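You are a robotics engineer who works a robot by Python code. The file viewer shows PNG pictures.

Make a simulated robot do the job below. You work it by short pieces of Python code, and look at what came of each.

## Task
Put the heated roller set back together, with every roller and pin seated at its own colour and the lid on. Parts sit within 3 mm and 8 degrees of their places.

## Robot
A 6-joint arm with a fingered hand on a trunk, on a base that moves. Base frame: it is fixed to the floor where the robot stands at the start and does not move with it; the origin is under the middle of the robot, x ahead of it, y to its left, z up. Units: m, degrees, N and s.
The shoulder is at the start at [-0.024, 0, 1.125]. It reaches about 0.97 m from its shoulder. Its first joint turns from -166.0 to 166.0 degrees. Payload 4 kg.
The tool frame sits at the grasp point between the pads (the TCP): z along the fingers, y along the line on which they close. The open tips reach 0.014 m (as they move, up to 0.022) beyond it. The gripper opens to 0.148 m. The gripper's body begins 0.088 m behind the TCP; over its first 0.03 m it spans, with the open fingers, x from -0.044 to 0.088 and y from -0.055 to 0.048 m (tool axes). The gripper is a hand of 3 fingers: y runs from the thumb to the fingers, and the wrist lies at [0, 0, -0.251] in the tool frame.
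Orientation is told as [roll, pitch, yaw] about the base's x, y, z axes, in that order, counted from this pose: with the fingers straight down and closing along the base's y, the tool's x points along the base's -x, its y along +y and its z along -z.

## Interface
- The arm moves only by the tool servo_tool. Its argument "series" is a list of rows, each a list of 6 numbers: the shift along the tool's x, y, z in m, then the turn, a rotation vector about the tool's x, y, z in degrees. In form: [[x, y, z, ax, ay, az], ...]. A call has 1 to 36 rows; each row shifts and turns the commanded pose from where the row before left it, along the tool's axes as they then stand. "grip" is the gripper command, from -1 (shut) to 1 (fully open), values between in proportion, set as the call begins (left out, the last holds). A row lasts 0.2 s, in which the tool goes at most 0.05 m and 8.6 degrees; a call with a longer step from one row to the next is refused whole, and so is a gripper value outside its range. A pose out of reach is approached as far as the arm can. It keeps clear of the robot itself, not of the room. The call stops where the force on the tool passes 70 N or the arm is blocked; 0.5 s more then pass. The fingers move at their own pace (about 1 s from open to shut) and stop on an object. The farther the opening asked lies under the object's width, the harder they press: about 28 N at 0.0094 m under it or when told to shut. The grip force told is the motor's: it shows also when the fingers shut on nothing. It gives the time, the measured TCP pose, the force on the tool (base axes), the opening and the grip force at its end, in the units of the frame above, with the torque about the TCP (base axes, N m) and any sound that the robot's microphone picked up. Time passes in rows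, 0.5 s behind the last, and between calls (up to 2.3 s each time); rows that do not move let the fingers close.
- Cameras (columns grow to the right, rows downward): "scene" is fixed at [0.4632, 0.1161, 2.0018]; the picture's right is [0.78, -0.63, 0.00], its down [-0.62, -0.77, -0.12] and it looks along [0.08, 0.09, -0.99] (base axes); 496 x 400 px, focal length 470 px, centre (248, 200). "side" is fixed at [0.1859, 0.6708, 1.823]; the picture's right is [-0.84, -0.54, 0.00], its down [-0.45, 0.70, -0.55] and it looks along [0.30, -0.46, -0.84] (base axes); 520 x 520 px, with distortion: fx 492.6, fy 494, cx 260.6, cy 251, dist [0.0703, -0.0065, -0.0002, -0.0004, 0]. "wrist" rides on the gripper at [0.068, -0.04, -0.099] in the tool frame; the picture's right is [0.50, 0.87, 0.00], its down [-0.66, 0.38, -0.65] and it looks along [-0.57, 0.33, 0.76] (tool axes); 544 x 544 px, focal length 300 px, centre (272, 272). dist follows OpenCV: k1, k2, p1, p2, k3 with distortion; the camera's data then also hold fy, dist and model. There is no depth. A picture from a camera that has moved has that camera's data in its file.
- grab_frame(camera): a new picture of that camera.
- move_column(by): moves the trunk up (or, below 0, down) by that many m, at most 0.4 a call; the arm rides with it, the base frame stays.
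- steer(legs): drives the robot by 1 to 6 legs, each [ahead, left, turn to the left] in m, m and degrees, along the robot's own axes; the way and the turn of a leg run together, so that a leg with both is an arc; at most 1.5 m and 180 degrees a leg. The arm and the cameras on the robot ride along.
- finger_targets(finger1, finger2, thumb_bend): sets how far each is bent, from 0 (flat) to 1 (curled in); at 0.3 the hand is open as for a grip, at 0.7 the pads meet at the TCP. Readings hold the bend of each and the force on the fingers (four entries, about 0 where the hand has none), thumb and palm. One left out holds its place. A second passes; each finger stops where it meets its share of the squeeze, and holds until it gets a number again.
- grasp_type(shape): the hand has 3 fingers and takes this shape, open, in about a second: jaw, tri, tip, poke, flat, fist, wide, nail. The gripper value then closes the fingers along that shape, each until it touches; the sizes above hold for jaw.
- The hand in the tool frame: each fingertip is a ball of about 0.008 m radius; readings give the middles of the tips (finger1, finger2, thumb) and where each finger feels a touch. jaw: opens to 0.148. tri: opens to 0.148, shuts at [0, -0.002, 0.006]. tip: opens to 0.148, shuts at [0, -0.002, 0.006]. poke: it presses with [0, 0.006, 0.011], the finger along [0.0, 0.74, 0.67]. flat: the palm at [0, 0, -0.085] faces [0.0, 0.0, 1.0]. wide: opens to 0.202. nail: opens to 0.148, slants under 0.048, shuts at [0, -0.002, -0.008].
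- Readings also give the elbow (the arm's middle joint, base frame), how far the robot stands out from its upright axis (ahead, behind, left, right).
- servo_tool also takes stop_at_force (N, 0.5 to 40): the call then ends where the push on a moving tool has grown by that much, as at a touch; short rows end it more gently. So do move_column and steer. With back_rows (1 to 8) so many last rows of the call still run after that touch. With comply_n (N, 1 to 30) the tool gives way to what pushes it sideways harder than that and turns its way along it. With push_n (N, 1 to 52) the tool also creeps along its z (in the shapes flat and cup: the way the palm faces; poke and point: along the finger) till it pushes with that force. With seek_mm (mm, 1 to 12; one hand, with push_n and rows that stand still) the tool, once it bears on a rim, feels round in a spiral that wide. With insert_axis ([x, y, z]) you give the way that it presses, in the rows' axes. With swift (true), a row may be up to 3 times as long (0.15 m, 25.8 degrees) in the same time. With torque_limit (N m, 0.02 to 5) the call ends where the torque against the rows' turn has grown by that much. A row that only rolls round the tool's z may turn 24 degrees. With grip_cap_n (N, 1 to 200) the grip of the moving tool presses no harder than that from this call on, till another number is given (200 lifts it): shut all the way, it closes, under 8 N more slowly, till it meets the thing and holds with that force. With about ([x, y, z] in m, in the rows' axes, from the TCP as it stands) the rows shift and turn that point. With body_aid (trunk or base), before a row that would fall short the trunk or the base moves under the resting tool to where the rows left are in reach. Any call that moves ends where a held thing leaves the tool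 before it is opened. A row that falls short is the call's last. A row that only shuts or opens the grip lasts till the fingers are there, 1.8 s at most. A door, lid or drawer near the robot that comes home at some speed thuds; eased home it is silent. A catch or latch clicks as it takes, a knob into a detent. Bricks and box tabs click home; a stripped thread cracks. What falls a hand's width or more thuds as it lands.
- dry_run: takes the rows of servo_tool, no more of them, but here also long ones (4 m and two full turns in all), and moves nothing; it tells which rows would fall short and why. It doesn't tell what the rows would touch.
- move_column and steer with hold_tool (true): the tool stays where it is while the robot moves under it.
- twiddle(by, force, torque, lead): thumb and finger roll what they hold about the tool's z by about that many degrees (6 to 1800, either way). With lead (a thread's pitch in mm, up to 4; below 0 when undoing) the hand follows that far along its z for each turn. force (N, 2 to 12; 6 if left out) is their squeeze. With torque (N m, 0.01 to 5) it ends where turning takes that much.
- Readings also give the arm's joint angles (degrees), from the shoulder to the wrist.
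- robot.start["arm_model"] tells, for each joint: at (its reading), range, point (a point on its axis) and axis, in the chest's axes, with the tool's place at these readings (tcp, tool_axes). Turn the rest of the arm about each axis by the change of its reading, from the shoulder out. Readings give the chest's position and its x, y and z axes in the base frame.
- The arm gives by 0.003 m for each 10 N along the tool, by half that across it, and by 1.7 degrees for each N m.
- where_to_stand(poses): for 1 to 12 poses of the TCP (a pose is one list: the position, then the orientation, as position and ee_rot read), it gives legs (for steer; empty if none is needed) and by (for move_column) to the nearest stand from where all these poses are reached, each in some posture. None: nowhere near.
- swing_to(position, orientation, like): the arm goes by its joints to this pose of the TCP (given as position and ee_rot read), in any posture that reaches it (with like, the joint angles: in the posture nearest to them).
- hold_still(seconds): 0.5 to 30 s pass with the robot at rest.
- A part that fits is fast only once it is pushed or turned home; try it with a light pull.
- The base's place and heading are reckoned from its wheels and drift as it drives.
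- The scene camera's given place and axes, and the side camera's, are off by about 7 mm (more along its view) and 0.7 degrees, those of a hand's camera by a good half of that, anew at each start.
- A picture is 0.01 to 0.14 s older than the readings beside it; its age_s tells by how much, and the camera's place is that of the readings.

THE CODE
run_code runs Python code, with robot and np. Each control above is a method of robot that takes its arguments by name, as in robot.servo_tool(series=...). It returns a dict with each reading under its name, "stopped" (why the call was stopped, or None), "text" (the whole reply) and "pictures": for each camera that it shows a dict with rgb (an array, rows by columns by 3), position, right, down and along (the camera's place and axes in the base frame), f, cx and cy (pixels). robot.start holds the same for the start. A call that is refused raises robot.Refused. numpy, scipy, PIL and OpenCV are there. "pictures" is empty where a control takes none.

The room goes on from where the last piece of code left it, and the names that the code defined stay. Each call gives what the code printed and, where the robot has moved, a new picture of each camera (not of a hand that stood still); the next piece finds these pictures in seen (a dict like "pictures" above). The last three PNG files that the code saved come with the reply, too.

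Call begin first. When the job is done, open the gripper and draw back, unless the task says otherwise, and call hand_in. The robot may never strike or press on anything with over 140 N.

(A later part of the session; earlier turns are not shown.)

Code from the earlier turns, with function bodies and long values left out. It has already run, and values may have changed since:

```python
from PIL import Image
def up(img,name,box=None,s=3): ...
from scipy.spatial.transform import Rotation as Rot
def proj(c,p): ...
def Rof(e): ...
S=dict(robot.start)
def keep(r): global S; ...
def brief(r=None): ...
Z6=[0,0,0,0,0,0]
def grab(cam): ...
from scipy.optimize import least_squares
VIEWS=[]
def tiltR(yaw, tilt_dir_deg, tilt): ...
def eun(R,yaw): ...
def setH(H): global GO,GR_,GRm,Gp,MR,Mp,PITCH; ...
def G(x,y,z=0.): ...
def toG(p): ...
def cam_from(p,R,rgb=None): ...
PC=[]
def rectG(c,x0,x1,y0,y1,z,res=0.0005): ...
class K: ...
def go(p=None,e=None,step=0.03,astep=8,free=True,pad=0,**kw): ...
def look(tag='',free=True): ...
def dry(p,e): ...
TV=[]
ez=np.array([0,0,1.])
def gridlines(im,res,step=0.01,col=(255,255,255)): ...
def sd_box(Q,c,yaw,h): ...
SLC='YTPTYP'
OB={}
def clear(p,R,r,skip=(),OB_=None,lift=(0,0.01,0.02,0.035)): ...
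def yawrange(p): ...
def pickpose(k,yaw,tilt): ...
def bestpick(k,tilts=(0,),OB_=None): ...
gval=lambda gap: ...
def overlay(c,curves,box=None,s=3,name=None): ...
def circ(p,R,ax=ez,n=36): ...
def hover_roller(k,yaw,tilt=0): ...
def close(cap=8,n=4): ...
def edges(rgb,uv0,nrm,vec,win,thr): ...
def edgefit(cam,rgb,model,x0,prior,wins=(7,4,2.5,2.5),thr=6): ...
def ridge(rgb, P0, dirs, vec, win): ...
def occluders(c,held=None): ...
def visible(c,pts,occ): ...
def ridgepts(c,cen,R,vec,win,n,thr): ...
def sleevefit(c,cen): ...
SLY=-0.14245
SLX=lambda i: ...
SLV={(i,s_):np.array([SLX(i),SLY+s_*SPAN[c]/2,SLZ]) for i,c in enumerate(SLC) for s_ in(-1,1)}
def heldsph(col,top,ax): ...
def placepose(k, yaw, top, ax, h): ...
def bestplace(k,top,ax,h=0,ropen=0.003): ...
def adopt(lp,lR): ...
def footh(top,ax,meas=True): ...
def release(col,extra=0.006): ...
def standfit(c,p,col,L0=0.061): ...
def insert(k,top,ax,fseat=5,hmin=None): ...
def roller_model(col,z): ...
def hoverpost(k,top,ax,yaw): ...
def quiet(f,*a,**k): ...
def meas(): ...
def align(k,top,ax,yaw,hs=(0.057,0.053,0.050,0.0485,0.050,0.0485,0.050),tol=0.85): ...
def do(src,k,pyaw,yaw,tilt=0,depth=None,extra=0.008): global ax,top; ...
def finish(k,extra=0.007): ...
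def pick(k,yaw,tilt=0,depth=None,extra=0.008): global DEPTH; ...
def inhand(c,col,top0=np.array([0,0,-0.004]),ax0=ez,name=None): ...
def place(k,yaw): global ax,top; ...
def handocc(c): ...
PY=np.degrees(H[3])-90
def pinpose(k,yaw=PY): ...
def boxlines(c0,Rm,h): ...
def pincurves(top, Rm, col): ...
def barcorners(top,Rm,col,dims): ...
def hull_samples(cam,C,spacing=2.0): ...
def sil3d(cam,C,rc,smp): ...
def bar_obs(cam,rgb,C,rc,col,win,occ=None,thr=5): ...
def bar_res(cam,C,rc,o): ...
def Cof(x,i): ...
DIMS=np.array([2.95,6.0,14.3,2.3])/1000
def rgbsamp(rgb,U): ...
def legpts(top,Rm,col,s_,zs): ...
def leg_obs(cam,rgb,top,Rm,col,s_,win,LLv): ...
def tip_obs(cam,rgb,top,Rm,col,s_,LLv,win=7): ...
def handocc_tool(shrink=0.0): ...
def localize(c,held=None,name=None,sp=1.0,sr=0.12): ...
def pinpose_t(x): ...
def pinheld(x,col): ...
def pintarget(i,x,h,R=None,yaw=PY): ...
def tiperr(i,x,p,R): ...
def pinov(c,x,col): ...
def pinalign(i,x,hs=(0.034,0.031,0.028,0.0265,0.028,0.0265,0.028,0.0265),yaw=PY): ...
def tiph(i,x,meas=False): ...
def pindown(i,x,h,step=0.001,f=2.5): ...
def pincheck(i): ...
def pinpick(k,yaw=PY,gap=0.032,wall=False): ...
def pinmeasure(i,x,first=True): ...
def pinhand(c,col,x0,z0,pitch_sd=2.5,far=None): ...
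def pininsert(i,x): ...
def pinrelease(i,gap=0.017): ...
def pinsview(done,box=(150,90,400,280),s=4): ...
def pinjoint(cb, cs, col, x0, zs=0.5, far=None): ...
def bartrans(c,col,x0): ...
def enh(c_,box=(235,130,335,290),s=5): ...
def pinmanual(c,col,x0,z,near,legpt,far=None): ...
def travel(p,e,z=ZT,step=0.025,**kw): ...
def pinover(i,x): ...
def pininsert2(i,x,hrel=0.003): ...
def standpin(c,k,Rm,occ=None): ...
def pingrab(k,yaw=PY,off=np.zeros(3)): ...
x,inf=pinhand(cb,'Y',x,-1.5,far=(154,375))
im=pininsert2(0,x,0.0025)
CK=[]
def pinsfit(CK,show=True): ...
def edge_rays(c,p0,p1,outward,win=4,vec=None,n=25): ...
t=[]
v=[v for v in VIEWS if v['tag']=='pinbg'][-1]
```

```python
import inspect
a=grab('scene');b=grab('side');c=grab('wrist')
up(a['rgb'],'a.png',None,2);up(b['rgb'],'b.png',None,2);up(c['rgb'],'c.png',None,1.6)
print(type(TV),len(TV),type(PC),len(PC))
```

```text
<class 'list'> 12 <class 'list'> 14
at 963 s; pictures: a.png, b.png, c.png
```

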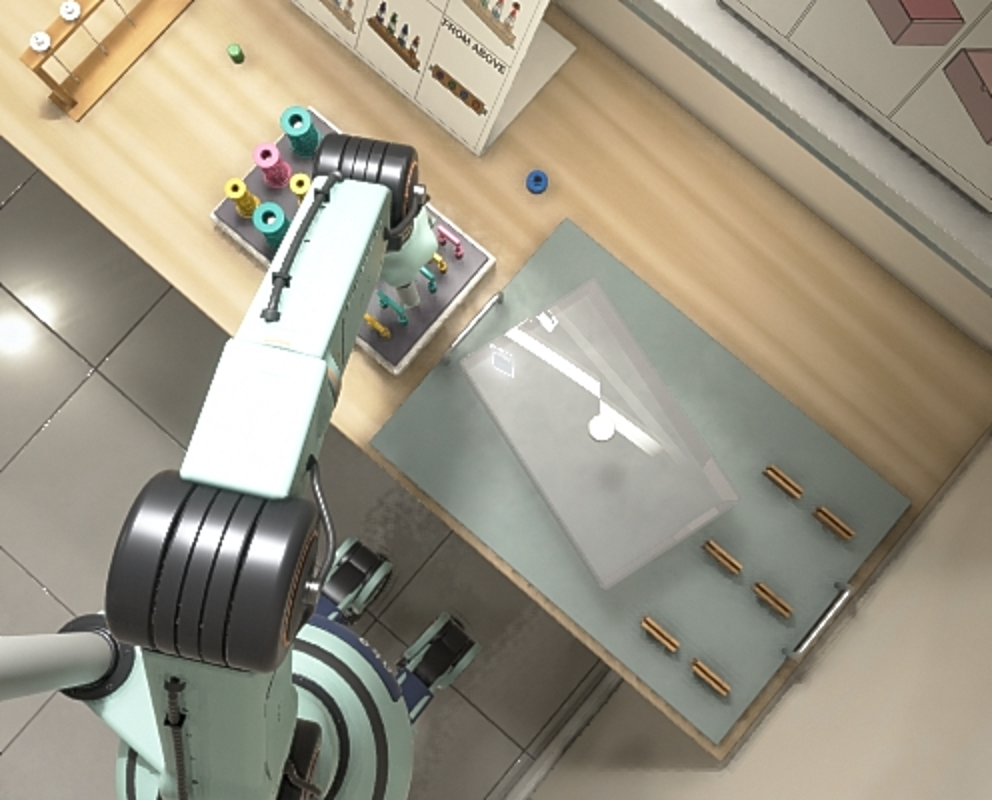

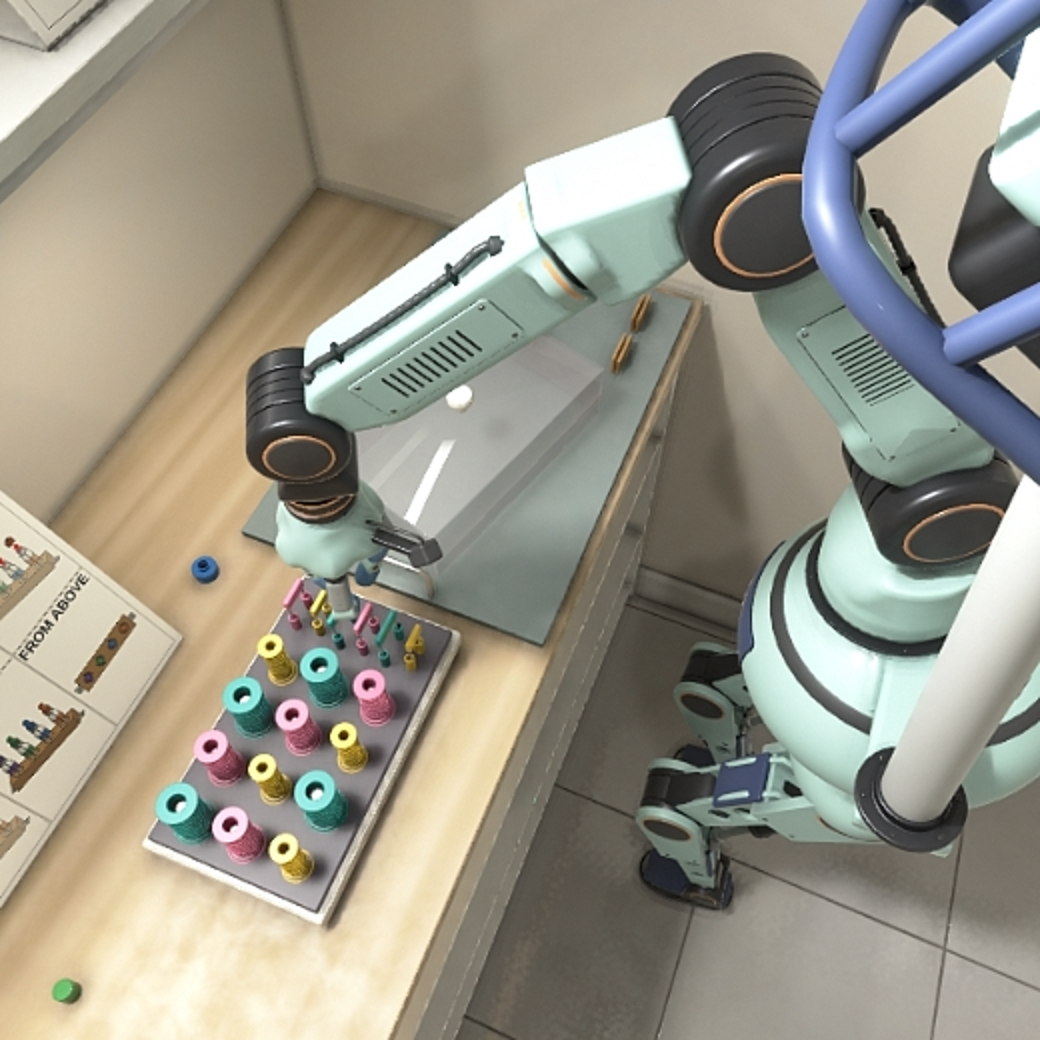

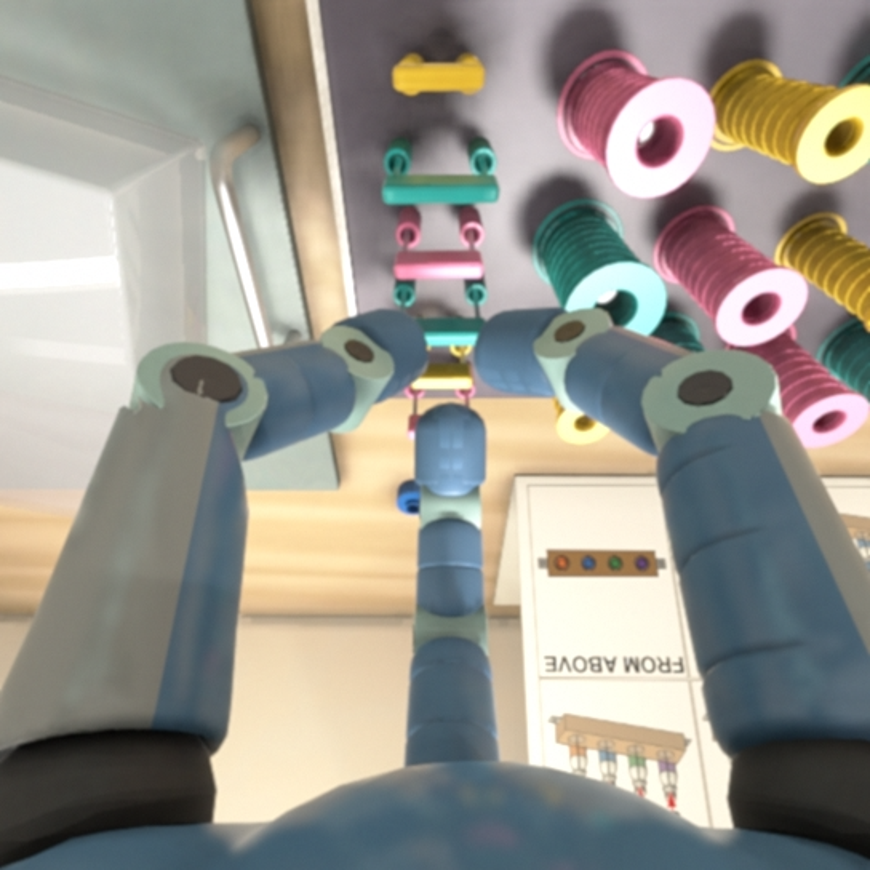

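```python
r=go(G(-0.01,-0.14,0.135),step=0.015)
r=keep(robot.servo_tool(series=[Z6]*5,grip=1.0)); brief()
CK2=[]
def locview(p,yaw,lst):
    r=go(p,yaw,step=0.02,astep=8,pad=1)
    if r['stopped']: raise Exception('stop')
    c=look(); lp,lR,n=localize(c)
    cc=cam_from(lp,lR,c['rgb']); cc['tp']=lp;cc['tR']=lR;cc['raw']=c['raw']; lst.append(cc); return cc
for (x,y,yaw) in [(0.03,-0.11,-20),(0.02,-0.07,35),(0.0,-0.08,70),(-0.035,-0.08,70),(0.035,-0.08,70)]:
    locview(G(x,y,0.125),yaw,CK2)
Image.fromarray(np.hstack([c['rgb'][:400] for c in CK2[1:4]])).save('b.png')
o=pinsfit(CK2)
```

```text
t 965.9 p [0.5594, 0.3894, 1.0195] e [0.3, -0.2, -19.9] F [-0.3, 0.0, -0.9] T [0.02, -0.03, -0.03] gap 0.1466 gf 0.0 stop None
 loc d [ 0.65  0.72 -0.02] rot [ 0.02  0.02 -0.07] n 67 bores 3 res 0.18
 loc d [-0.6   0.28 -0.01] rot [ 0.05 -0.02 -0.02] n 77 bores 6 res 0.15
 loc d [-0.47  0.27 -0.35] rot [-0.01  0.06 -0.22] n 56 bores 6 res 0.13
 loc d [-0.1   0.02  0.31] rot [ 0.04 -0.01 -0.03] n 59 bores 5 res 0.14
 loc d [0.15 0.48 0.63] rot [ 0.05  0.04 -0.05] n 60 bores 5 res 0.2
0 Y top dx,dy,dz,yaw [-0.63 -1.66  9.34 -0.24] [3] 0.04
1 T top dx,dy,dz,yaw [  3.22 -11.28 -37.78  -0.07] [0] 0.08
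2 P top dx,dy,dz,yaw [ 1.09 -0.44  2.25 -0.46] [0] 0.12
3 T top dx,dy,dz,yaw [ 4.23 -0.85 -1.93  0.13] [0] 0.13
4 Y top dx,dy,dz,yaw [-2.22  0.44  2.77  0.1 ] [1, 2, 3] 0.26
5 P top dx,dy,dz,yaw [ 1.3   0.63  1.78 -0.25] [1] 0.06
at 975 s; pictures: scene, wrist, side, b.png, a.png
```

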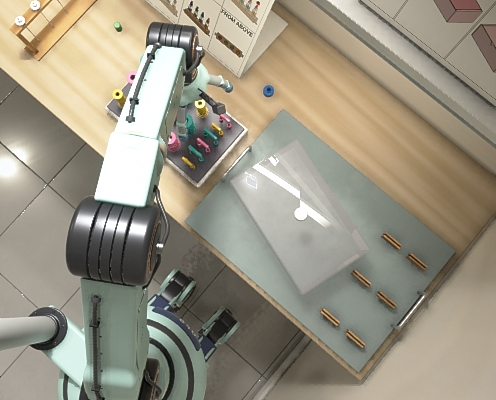

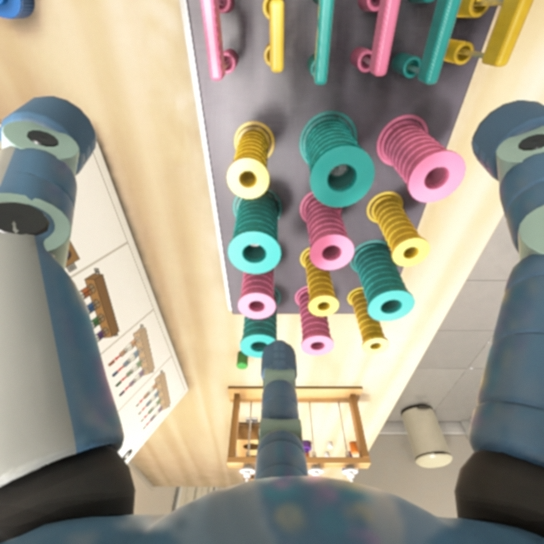

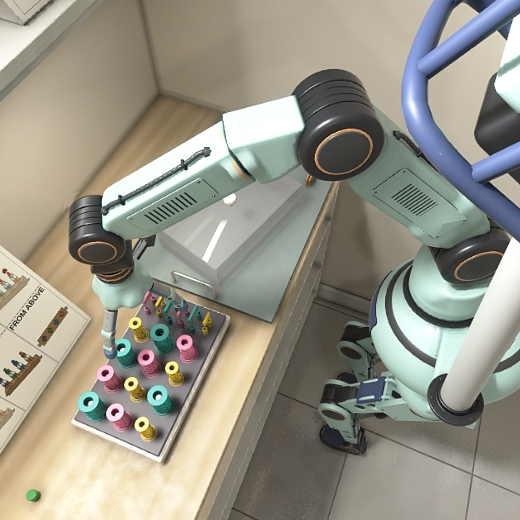

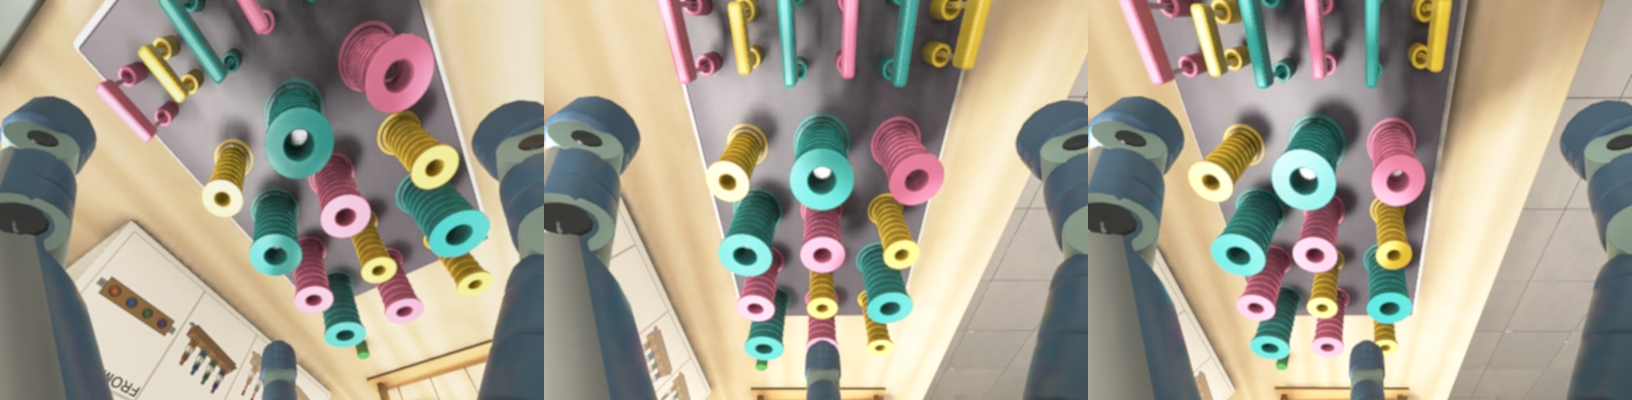

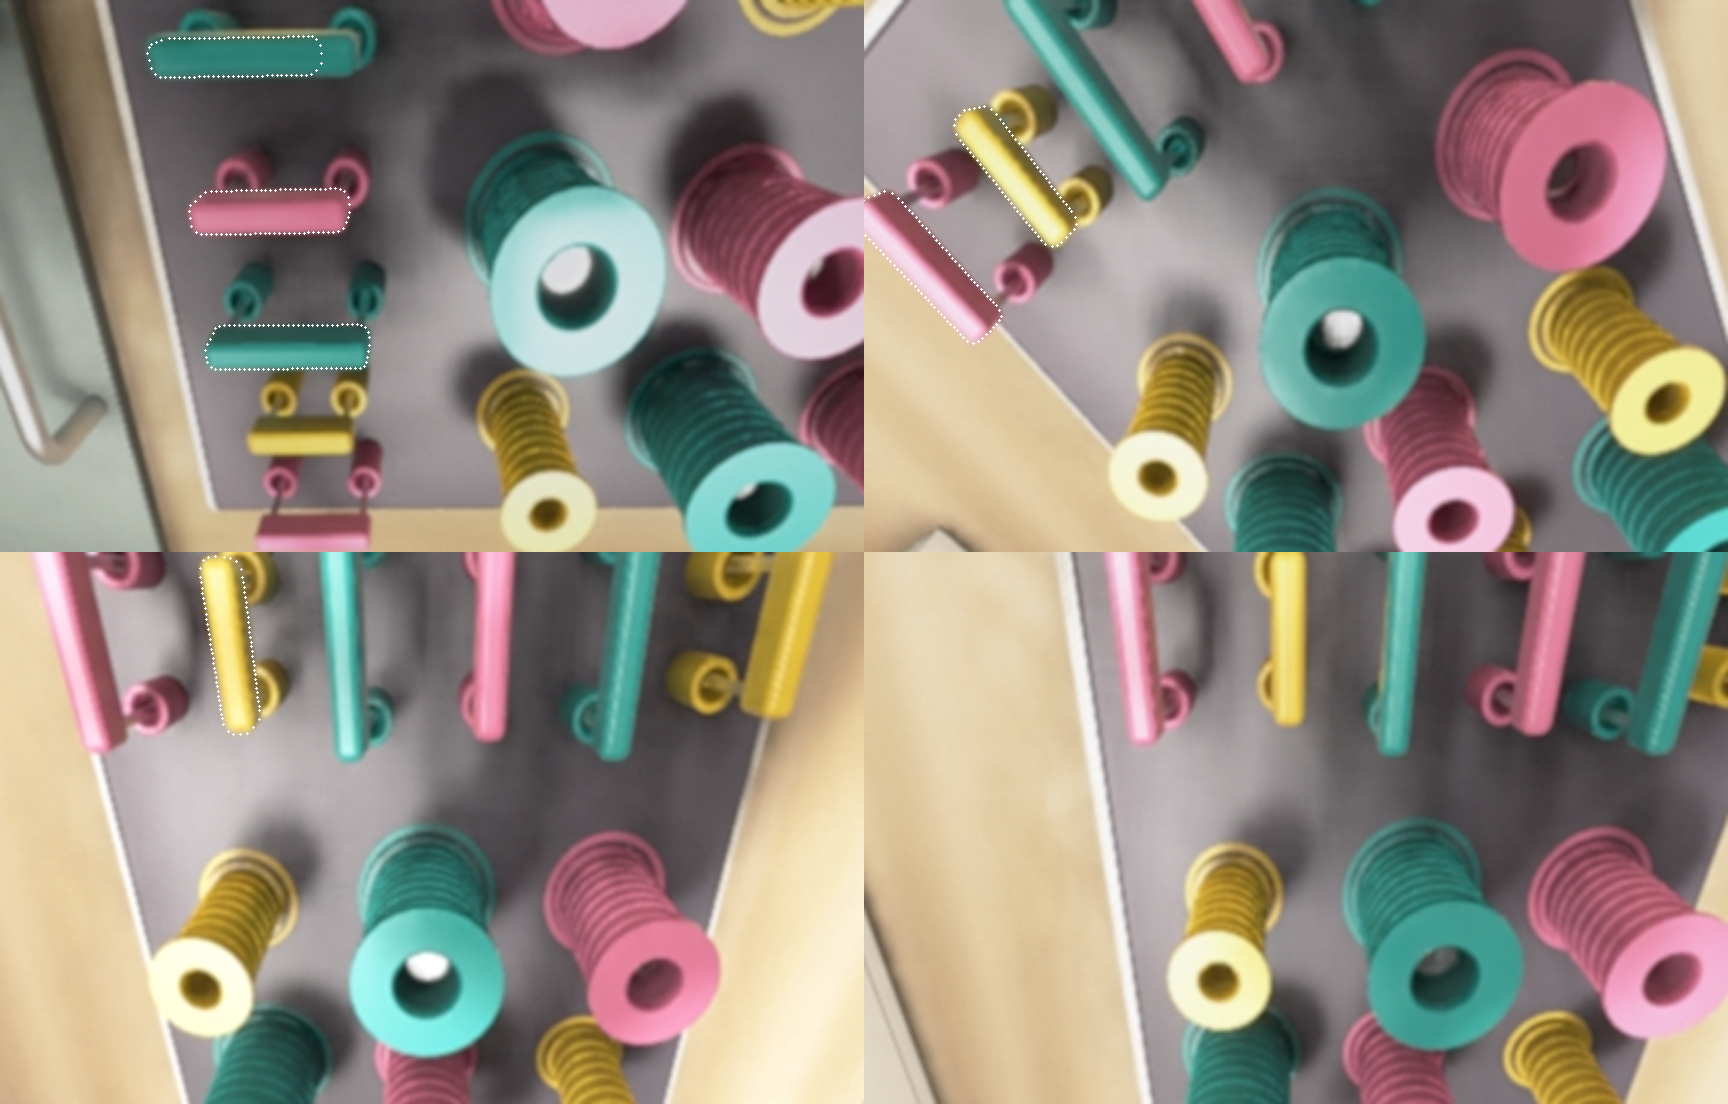

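```python
CK3=[]
for (x,y,yaw,z) in [(0.045,-0.125,70,0.12),(0.0,-0.125,70,0.12),(-0.045,-0.125,70,0.12),(0.015,-0.16,70,0.11)]:
    locview(G(x,y,z),yaw,CK3)
o=pinsfit(CK3)
```

```text
loc d [ 0.18  0.66 -0.1 ] rot [ 0.05 -0.01  0.05] n 68 bores 3 res 0.12
 loc d [0.15 0.66 0.36] rot [ 0.03 -0.04  0.07] n 50 bores 3 res 0.16
 loc d [0.26 0.04 0.65] rot [ 0.02 -0.09  0.12] n 50 bores 3 res 0.21
 loc d [-0.06  0.21  0.05] rot [-0.   -0.    0.06] n 96 bores 2 res 0.13
0 Y top dx,dy,dz,yaw [-2.5  -0.51  1.05 -0.81] [0, 1, 2] 0.24
1 T top dx,dy,dz,yaw [ 2.12  0.08  1.81 -0.  ] [0, 1, 2] 0.23
2 P top dx,dy,dz,yaw [ 1.49 -0.89  2.71 -0.44] [0, 1, 2] 0.24
3 T top dx,dy,dz,yaw [ 3.16 -0.34  1.85  0.07] [0, 1, 2, 3] 0.22
4 Y top dx,dy,dz,yaw [-2.13  0.22  2.72 -0.16] [0, 1, 2] 0.21
5 P top dx,dy,dz,yaw [ 1.52  0.75  1.32 -0.11] [0, 1, 2] 0.12
at 981 s; pictures: scene, wrist, side, a.png
```

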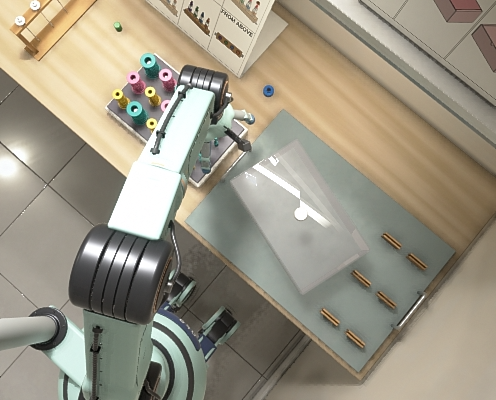

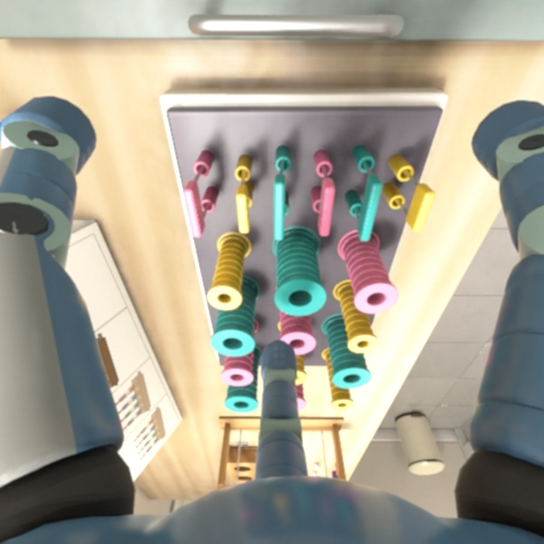

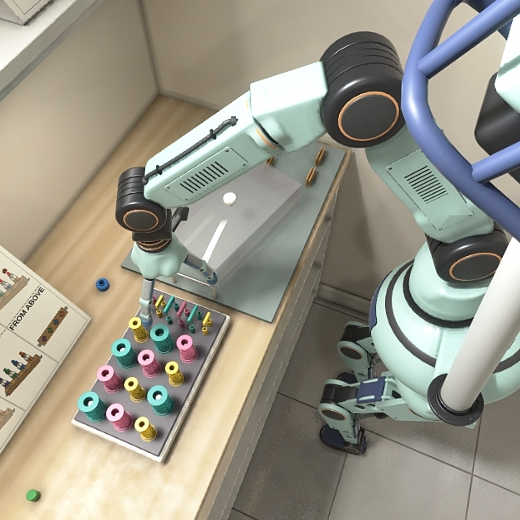

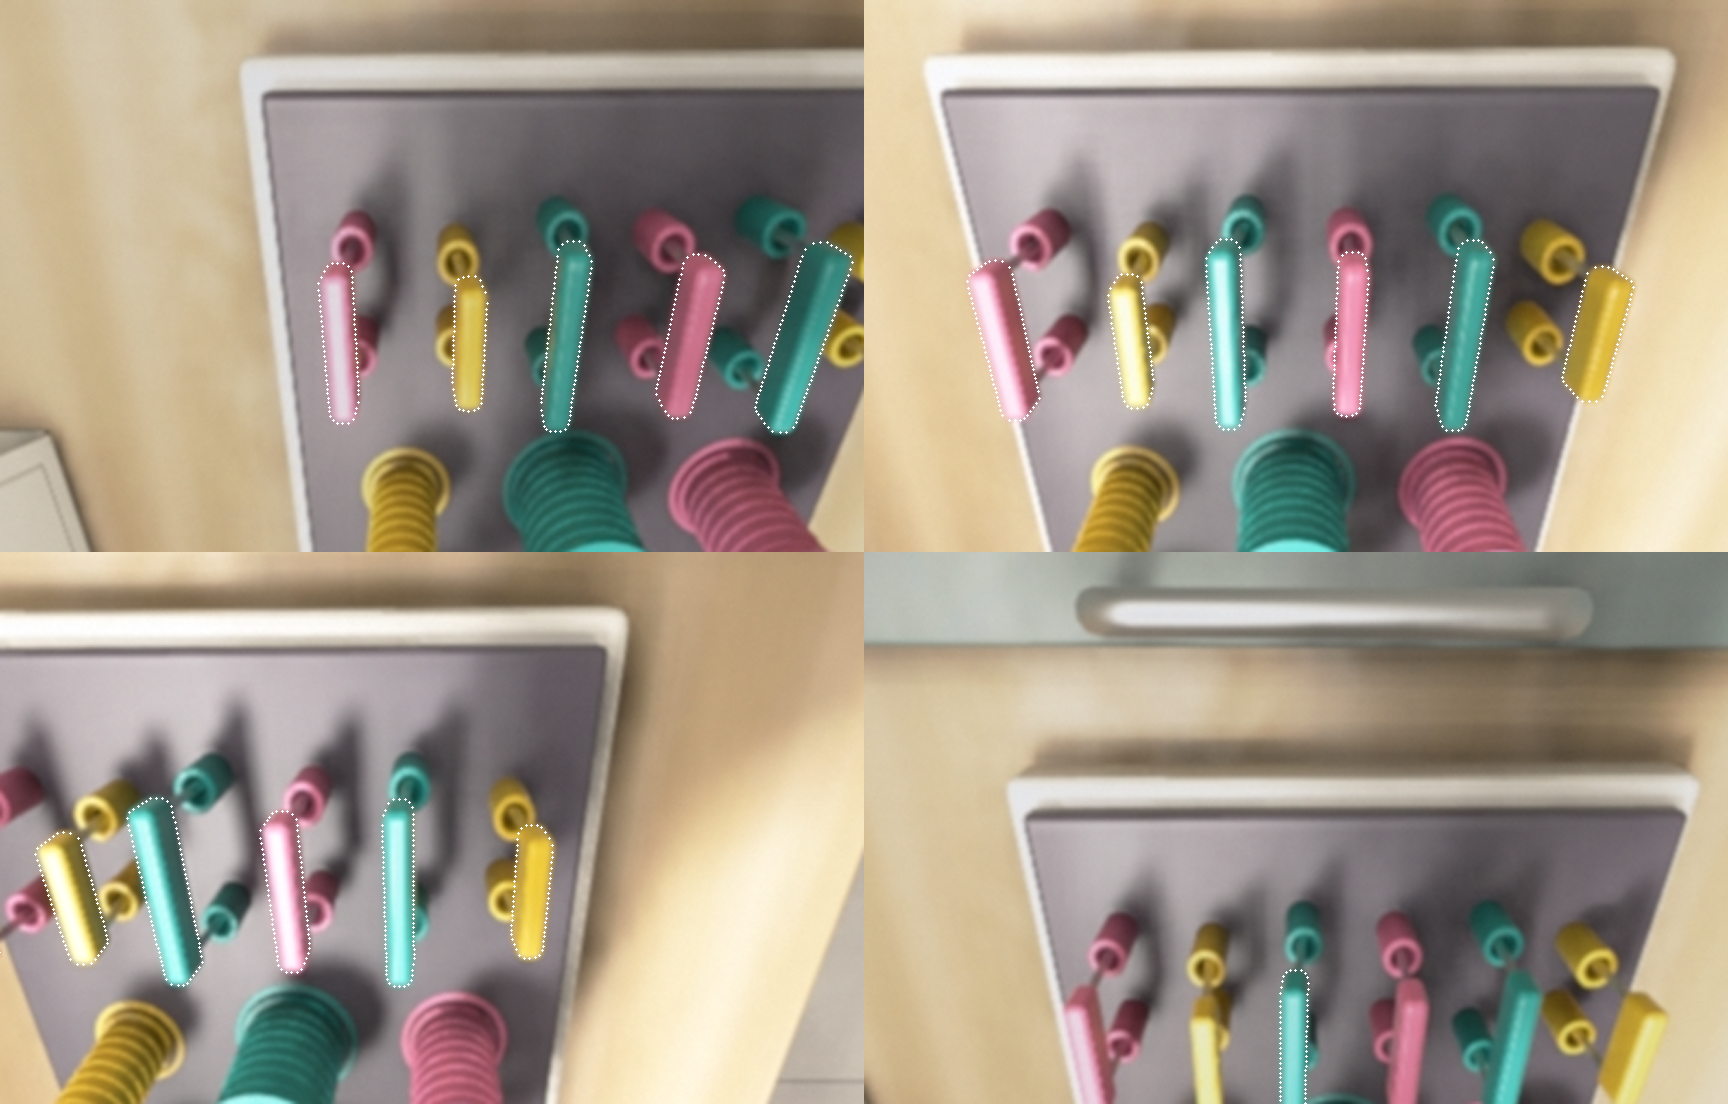

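```python
print(S['text'][:1800])
print(DIMS, SLY, [SLX(i) for i in range(6)], list(SLV.items())[:2])
print(OB['lid'],OB['knob'],OB['hL'],OB['pin3'])
```

```text
time_s: 980.7
position: [0.5877, 0.377, 0.9963]
ee_rot: [-0.1, 0.1, 70.1]
wrist_force: [-0.1, 0.1, 0.2]
torque: [0.0, 0.01, 0.0]
finger_gap: 0.1466
grip_force: 0.0
shape: jaw
bend: [0.3, 0.3, 0.3]
finger forces: [0.0, 0.1, 0.0, 0.0, 0.0, 0.0]
fingertips: [[0.07, 0.0406, 0.0059], [-0.0706, 0.0406, 0.006], [0.0002, -0.0824, 0.0059]]
joint angles: [-24.7, 24.1, 0.0, 96.3, -4.1, 52.8, -122.7]
elbow: [0.347, 0.1992, 1.4266]
joints allow a turn about the tool's z of: [290.0, -50.0]
trunk travel left (down, up): [-0.275, 0.042]
robot x, y, heading: [0.1739, 0.0887, 10.7]
stands out: [0.537, 0.278, 0.336, 0.26]
chest position: [0.1263, 0.0768, 1.1298]
chest axes: [[0.9745, 0.1812, -0.1323], [-0.1828, 0.9832, 0.0], [0.1301, 0.0242, 0.9912]]
stops so far: 1
[0.00295 0.006   0.0143  0.0023 ] -0.14245 [-0.06484000000000001, -0.03884, -0.012839999999999999, 0.01316, 0.03916, 0.06516] [((0, -1), array([-0.06484, -0.15245,  0.0217 ])), ((0, 1), array([-0.06484, -0.13245,  0.0217 ]))]
('b', array([0.62305695, 0.12001297, 0.904     ]), np.float64(-0.11520710930262856), array([0.092, 0.151, 0.041])) ('c', array([0.62485706, 0.1208737 , 0.        ]), 0.016, 0.94, 0.968) ('b', array([0.59446239, 0.30825877, 0.888     ]), np.float64(0.17976891295541594), array([0.055, 0.005, 0.025])) ('b', array([0.58255206, 0.39229902, 0.91455054]), np.float64(0.18696611590237266), array([0.003 , 0.019 , 0.0275]))
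at 981 s; pictures: none, as the robot has not moved
```

```python
TIP=np.array([-0.0706,0.0406,0.006])
Rn=tiltR(70.7,280.7,10); en=eun(Rn,70)
def ptip(x,z,y=SLY): return G(x,y,z)-Rn@TIP
for z in (0.08,0.0605):
    p=ptip(0.0267,z); print(toG(p).round(4),clear(p,Rn,0.082,skip=('pin3','pin4'),lift=(0,)), [toG(p+Rn@np.array(t)).round(3) for t in ([0.07,0.0406,0.006],[0,-0.0824,0.006])])
print(dry(ptip(0.0267,0.08),en))
r=go(ptip(0.0267,0.115),en,step=0.015,astep=4)
r=go(ptip(0.0267,0.078),en,step=0.008,pad=1,stop_at_force=4); brief()
c=look(); lp,lR,n=localize(c)
print('tip',toG(lp+lR@TIP).round(4),'K',toG(K.p+Rof(K.e)@TIP).round(4))
cc=cam_from(lp,lR,c['rgb'])
def ballcurve(cc,p,r): 
    d=p-cc['position']; D=np.linalg.norm(d); return circ(p-d/D*r*r/D,r*np.sqrt(1-r*r/D/D),ax=d/D,n=40)
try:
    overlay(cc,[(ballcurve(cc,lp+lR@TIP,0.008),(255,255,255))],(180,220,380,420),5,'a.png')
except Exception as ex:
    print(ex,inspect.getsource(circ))
```

```text
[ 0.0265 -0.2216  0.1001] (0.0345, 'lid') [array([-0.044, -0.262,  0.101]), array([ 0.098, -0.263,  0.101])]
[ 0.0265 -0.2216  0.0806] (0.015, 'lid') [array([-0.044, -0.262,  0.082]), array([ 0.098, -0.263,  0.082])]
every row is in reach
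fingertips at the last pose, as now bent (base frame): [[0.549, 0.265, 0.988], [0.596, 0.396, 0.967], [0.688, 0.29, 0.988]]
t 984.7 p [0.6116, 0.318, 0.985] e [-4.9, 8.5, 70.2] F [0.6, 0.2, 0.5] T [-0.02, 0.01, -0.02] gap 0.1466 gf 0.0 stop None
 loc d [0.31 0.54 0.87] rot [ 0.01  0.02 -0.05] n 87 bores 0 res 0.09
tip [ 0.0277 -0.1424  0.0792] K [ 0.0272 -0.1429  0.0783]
at 985 s; pictures: scene, wrist, side, a.png
```

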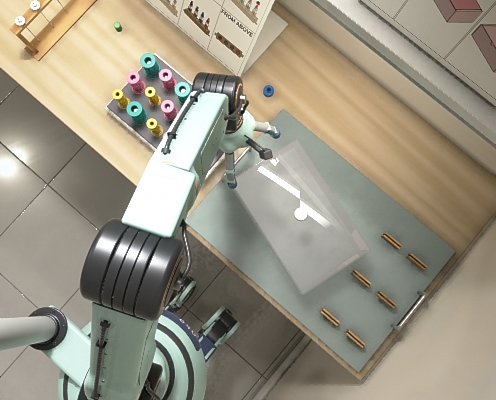

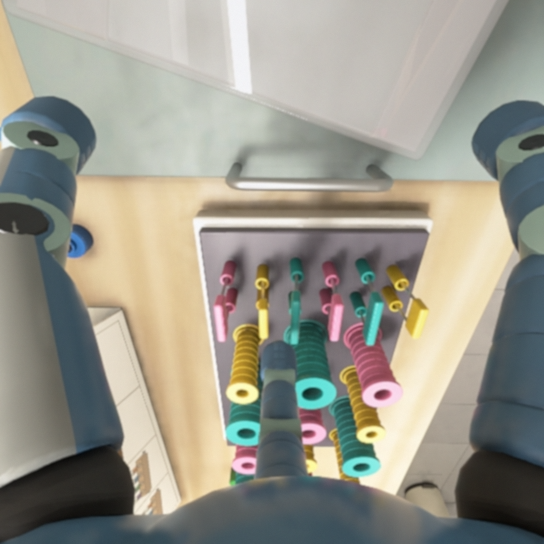

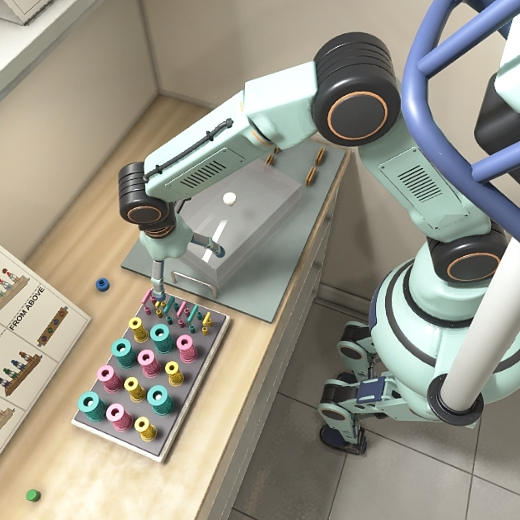

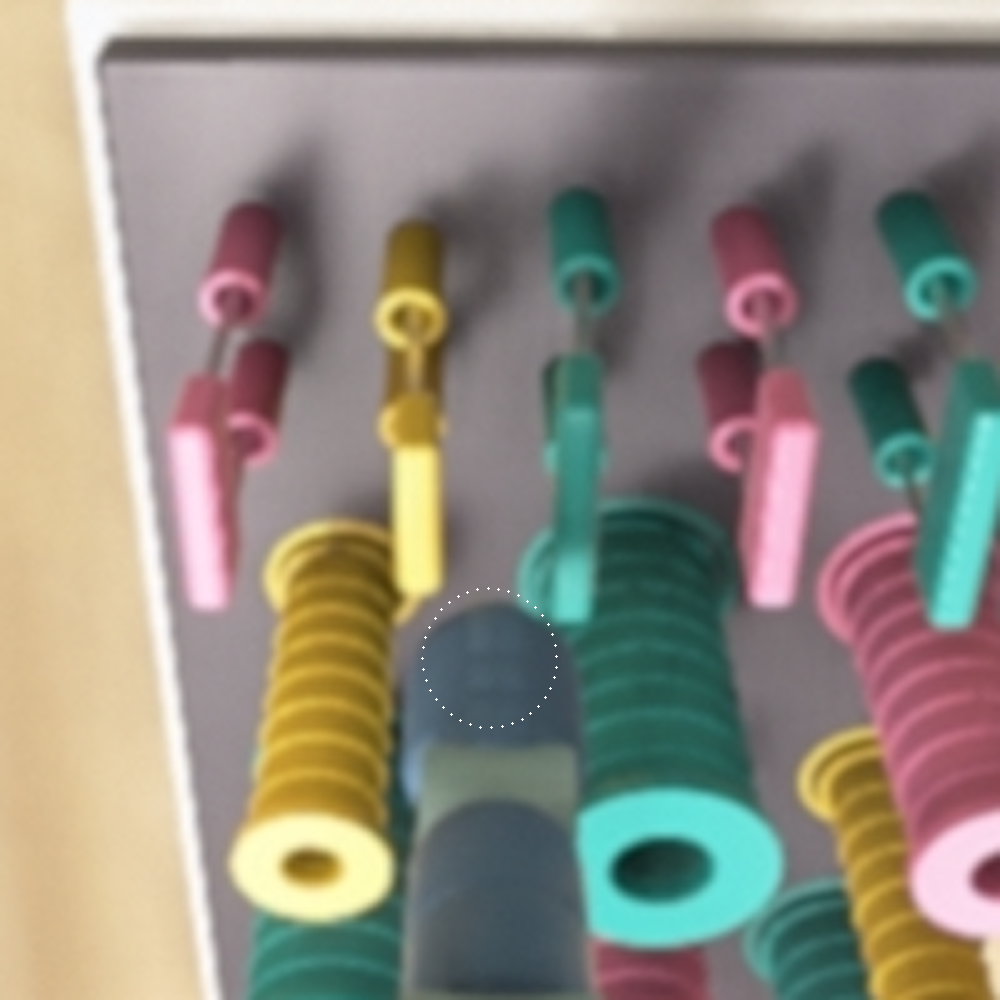

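```python
adopt(lp,lR)
def nlook(name='a.png'):
    c=look(free=False) if False else look(); lp,lR,n=localize(c); cc=cam_from(lp,lR,c['rgb']); cc['tp']=lp;cc['tR']=lR
    print('tip',toG(lp+lR@TIP).round(4),'K',toG(K.p+Rof(K.e)@TIP).round(4),'F',S['wrist_force'],[l for l in S['text'].split('\n') if 'finger forces' in l or 'touch' in l])
    cv=[(ballcurve(cc,lp+lR@TIP,0.008),(255,255,255))]+[(np.array([G(SLX(i),SLY+t,0.056) for t in np.linspace(-0.015,0.015,8)]),(255,0,0)) for i in (2,3,4,5)]
    overlay(cc,cv,(200,230,360,390),6,name); return cc
r=go(ptip(0.0267,0.0605),K.e,step=0.004,pad=2,stop_at_force=2.5)
cc=nlook()
```

```text
loc d [ 0.01  0.51 -0.22] rot [-0.   -0.02  0.01] n 98 bores 0 res 0.09
tip [ 0.0266 -0.1419  0.0602] K [ 0.0265 -0.1424  0.0605] F [-0.9, 0.3, -0.8] ['finger forces: [0.1, 0.1, 0.0, 0.1, 0.1, 0.1]']
at 987 s; pictures: scene, wrist, side, a.png
```

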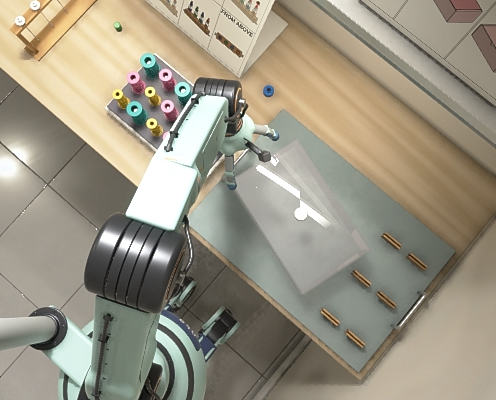

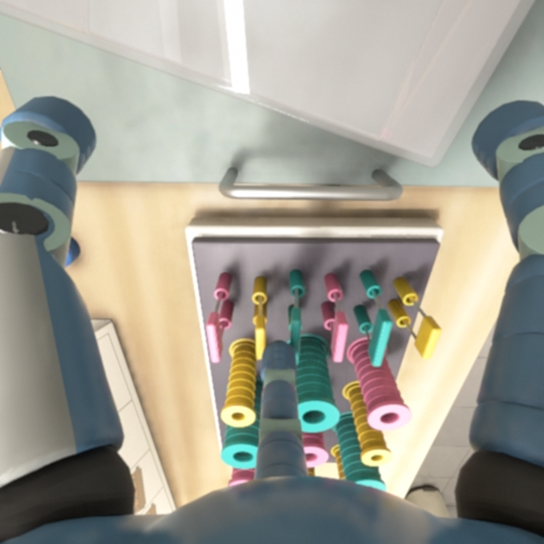

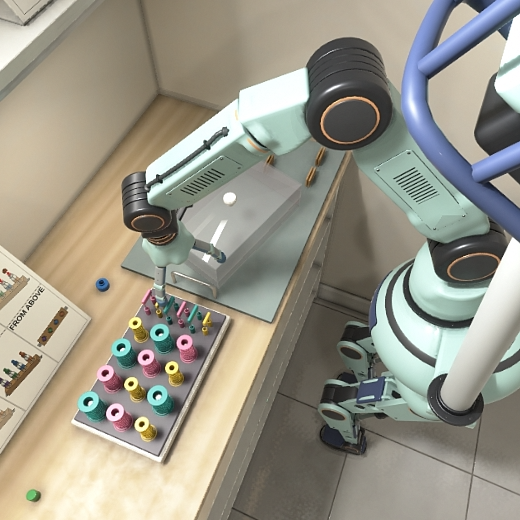

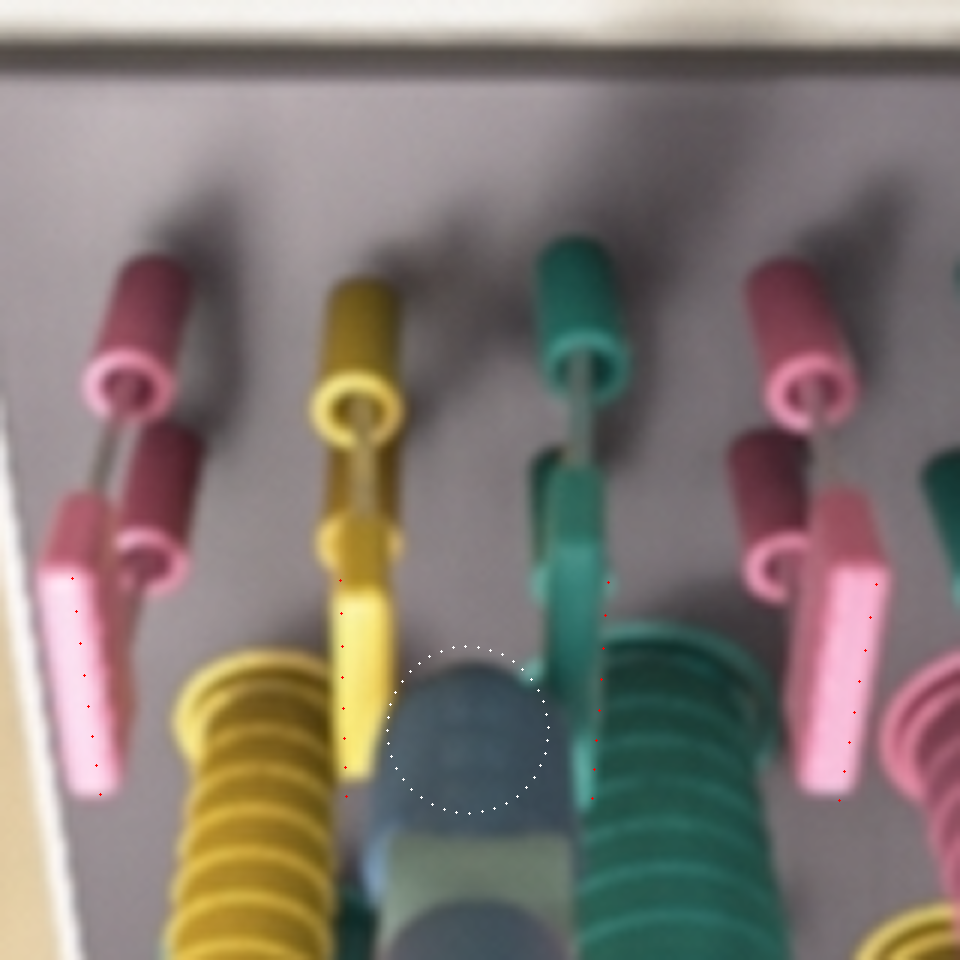

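```python
r=go(ptip(0.0222,0.0605),K.e,step=0.001,pad=2,stop_at_force=2.5)
cc=nlook()
```

```text
loc d [ 0.25  0.24 -0.46] rot [-0.02 -0.02 -0.  ] n 99 bores 0 res 0.12
tip [ 0.0226 -0.1424  0.0603] K [ 0.0223 -0.1425  0.0608] F [-0.2, 0.2, -0.6] ['finger forces: [0.0, 0.1, 0.1, 0.0, 0.0, 0.1]']
at 989 s; pictures: scene, wrist, side, a.png
```

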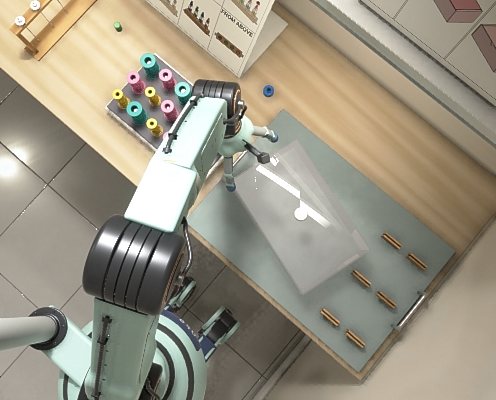

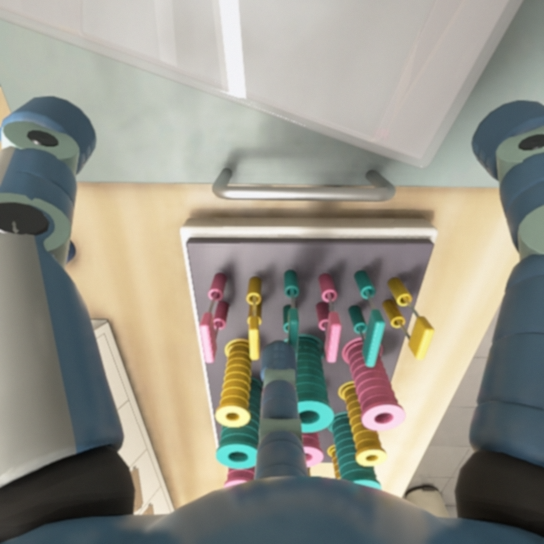

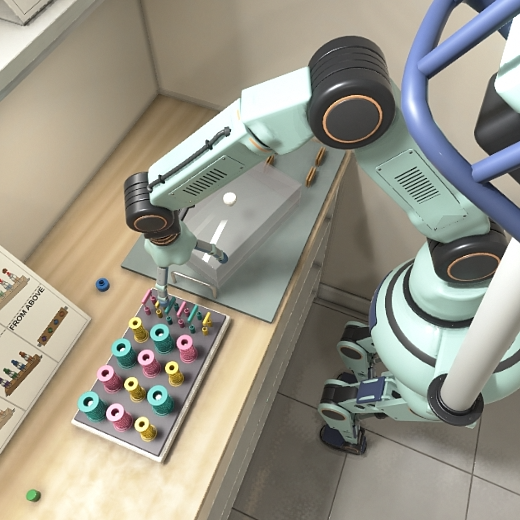

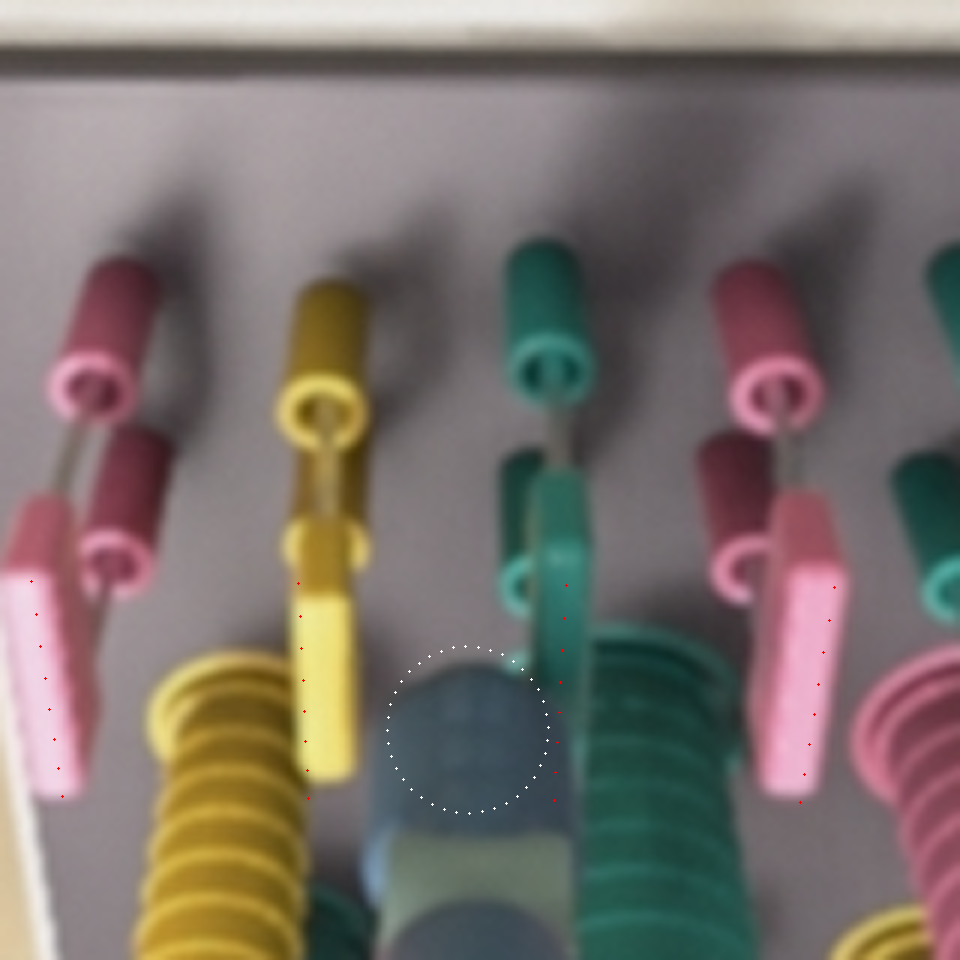

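```python
r=go(K.p+GR_@np.array([-0.0017,0,0]),K.e,step=0.0006,pad=2,stop_at_force=2.5)
cc=nlook()
r=go(K.p+GR_@np.array([0.002,0,0.003]),K.e,step=0.001)
r=go(K.p+GR_@np.array([0.0,0,0.012]),K.e,step=0.003,pad=2)
cc=nlook('b.png')
```

```text
loc d [0.59 0.46 0.56] rot [0. 0. 0.] n 99 bores 0 res 0.11
tip [ 0.0212 -0.1422  0.0613] K [ 0.0206 -0.1425  0.0608] F [0.6, -0.3, 1.0] ['finger forces: [0.0, 0.0, 0.0, 0.0, 0.0, 0.0]']
 loc d [-0.28  0.42  0.31] rot [ 0.    0.   -0.01] n 87 bores 0 res 0.11
tip [ 0.0223 -0.142   0.0762] K [ 0.0225 -0.1425  0.0759] F [0.4, 0.2, -0.3] ['finger forces: [0.0, 0.0, 0.0, 0.1, 0.0, 0.0]']
at 995 s; pictures: scene, wrist, side, a.png, b.png
```

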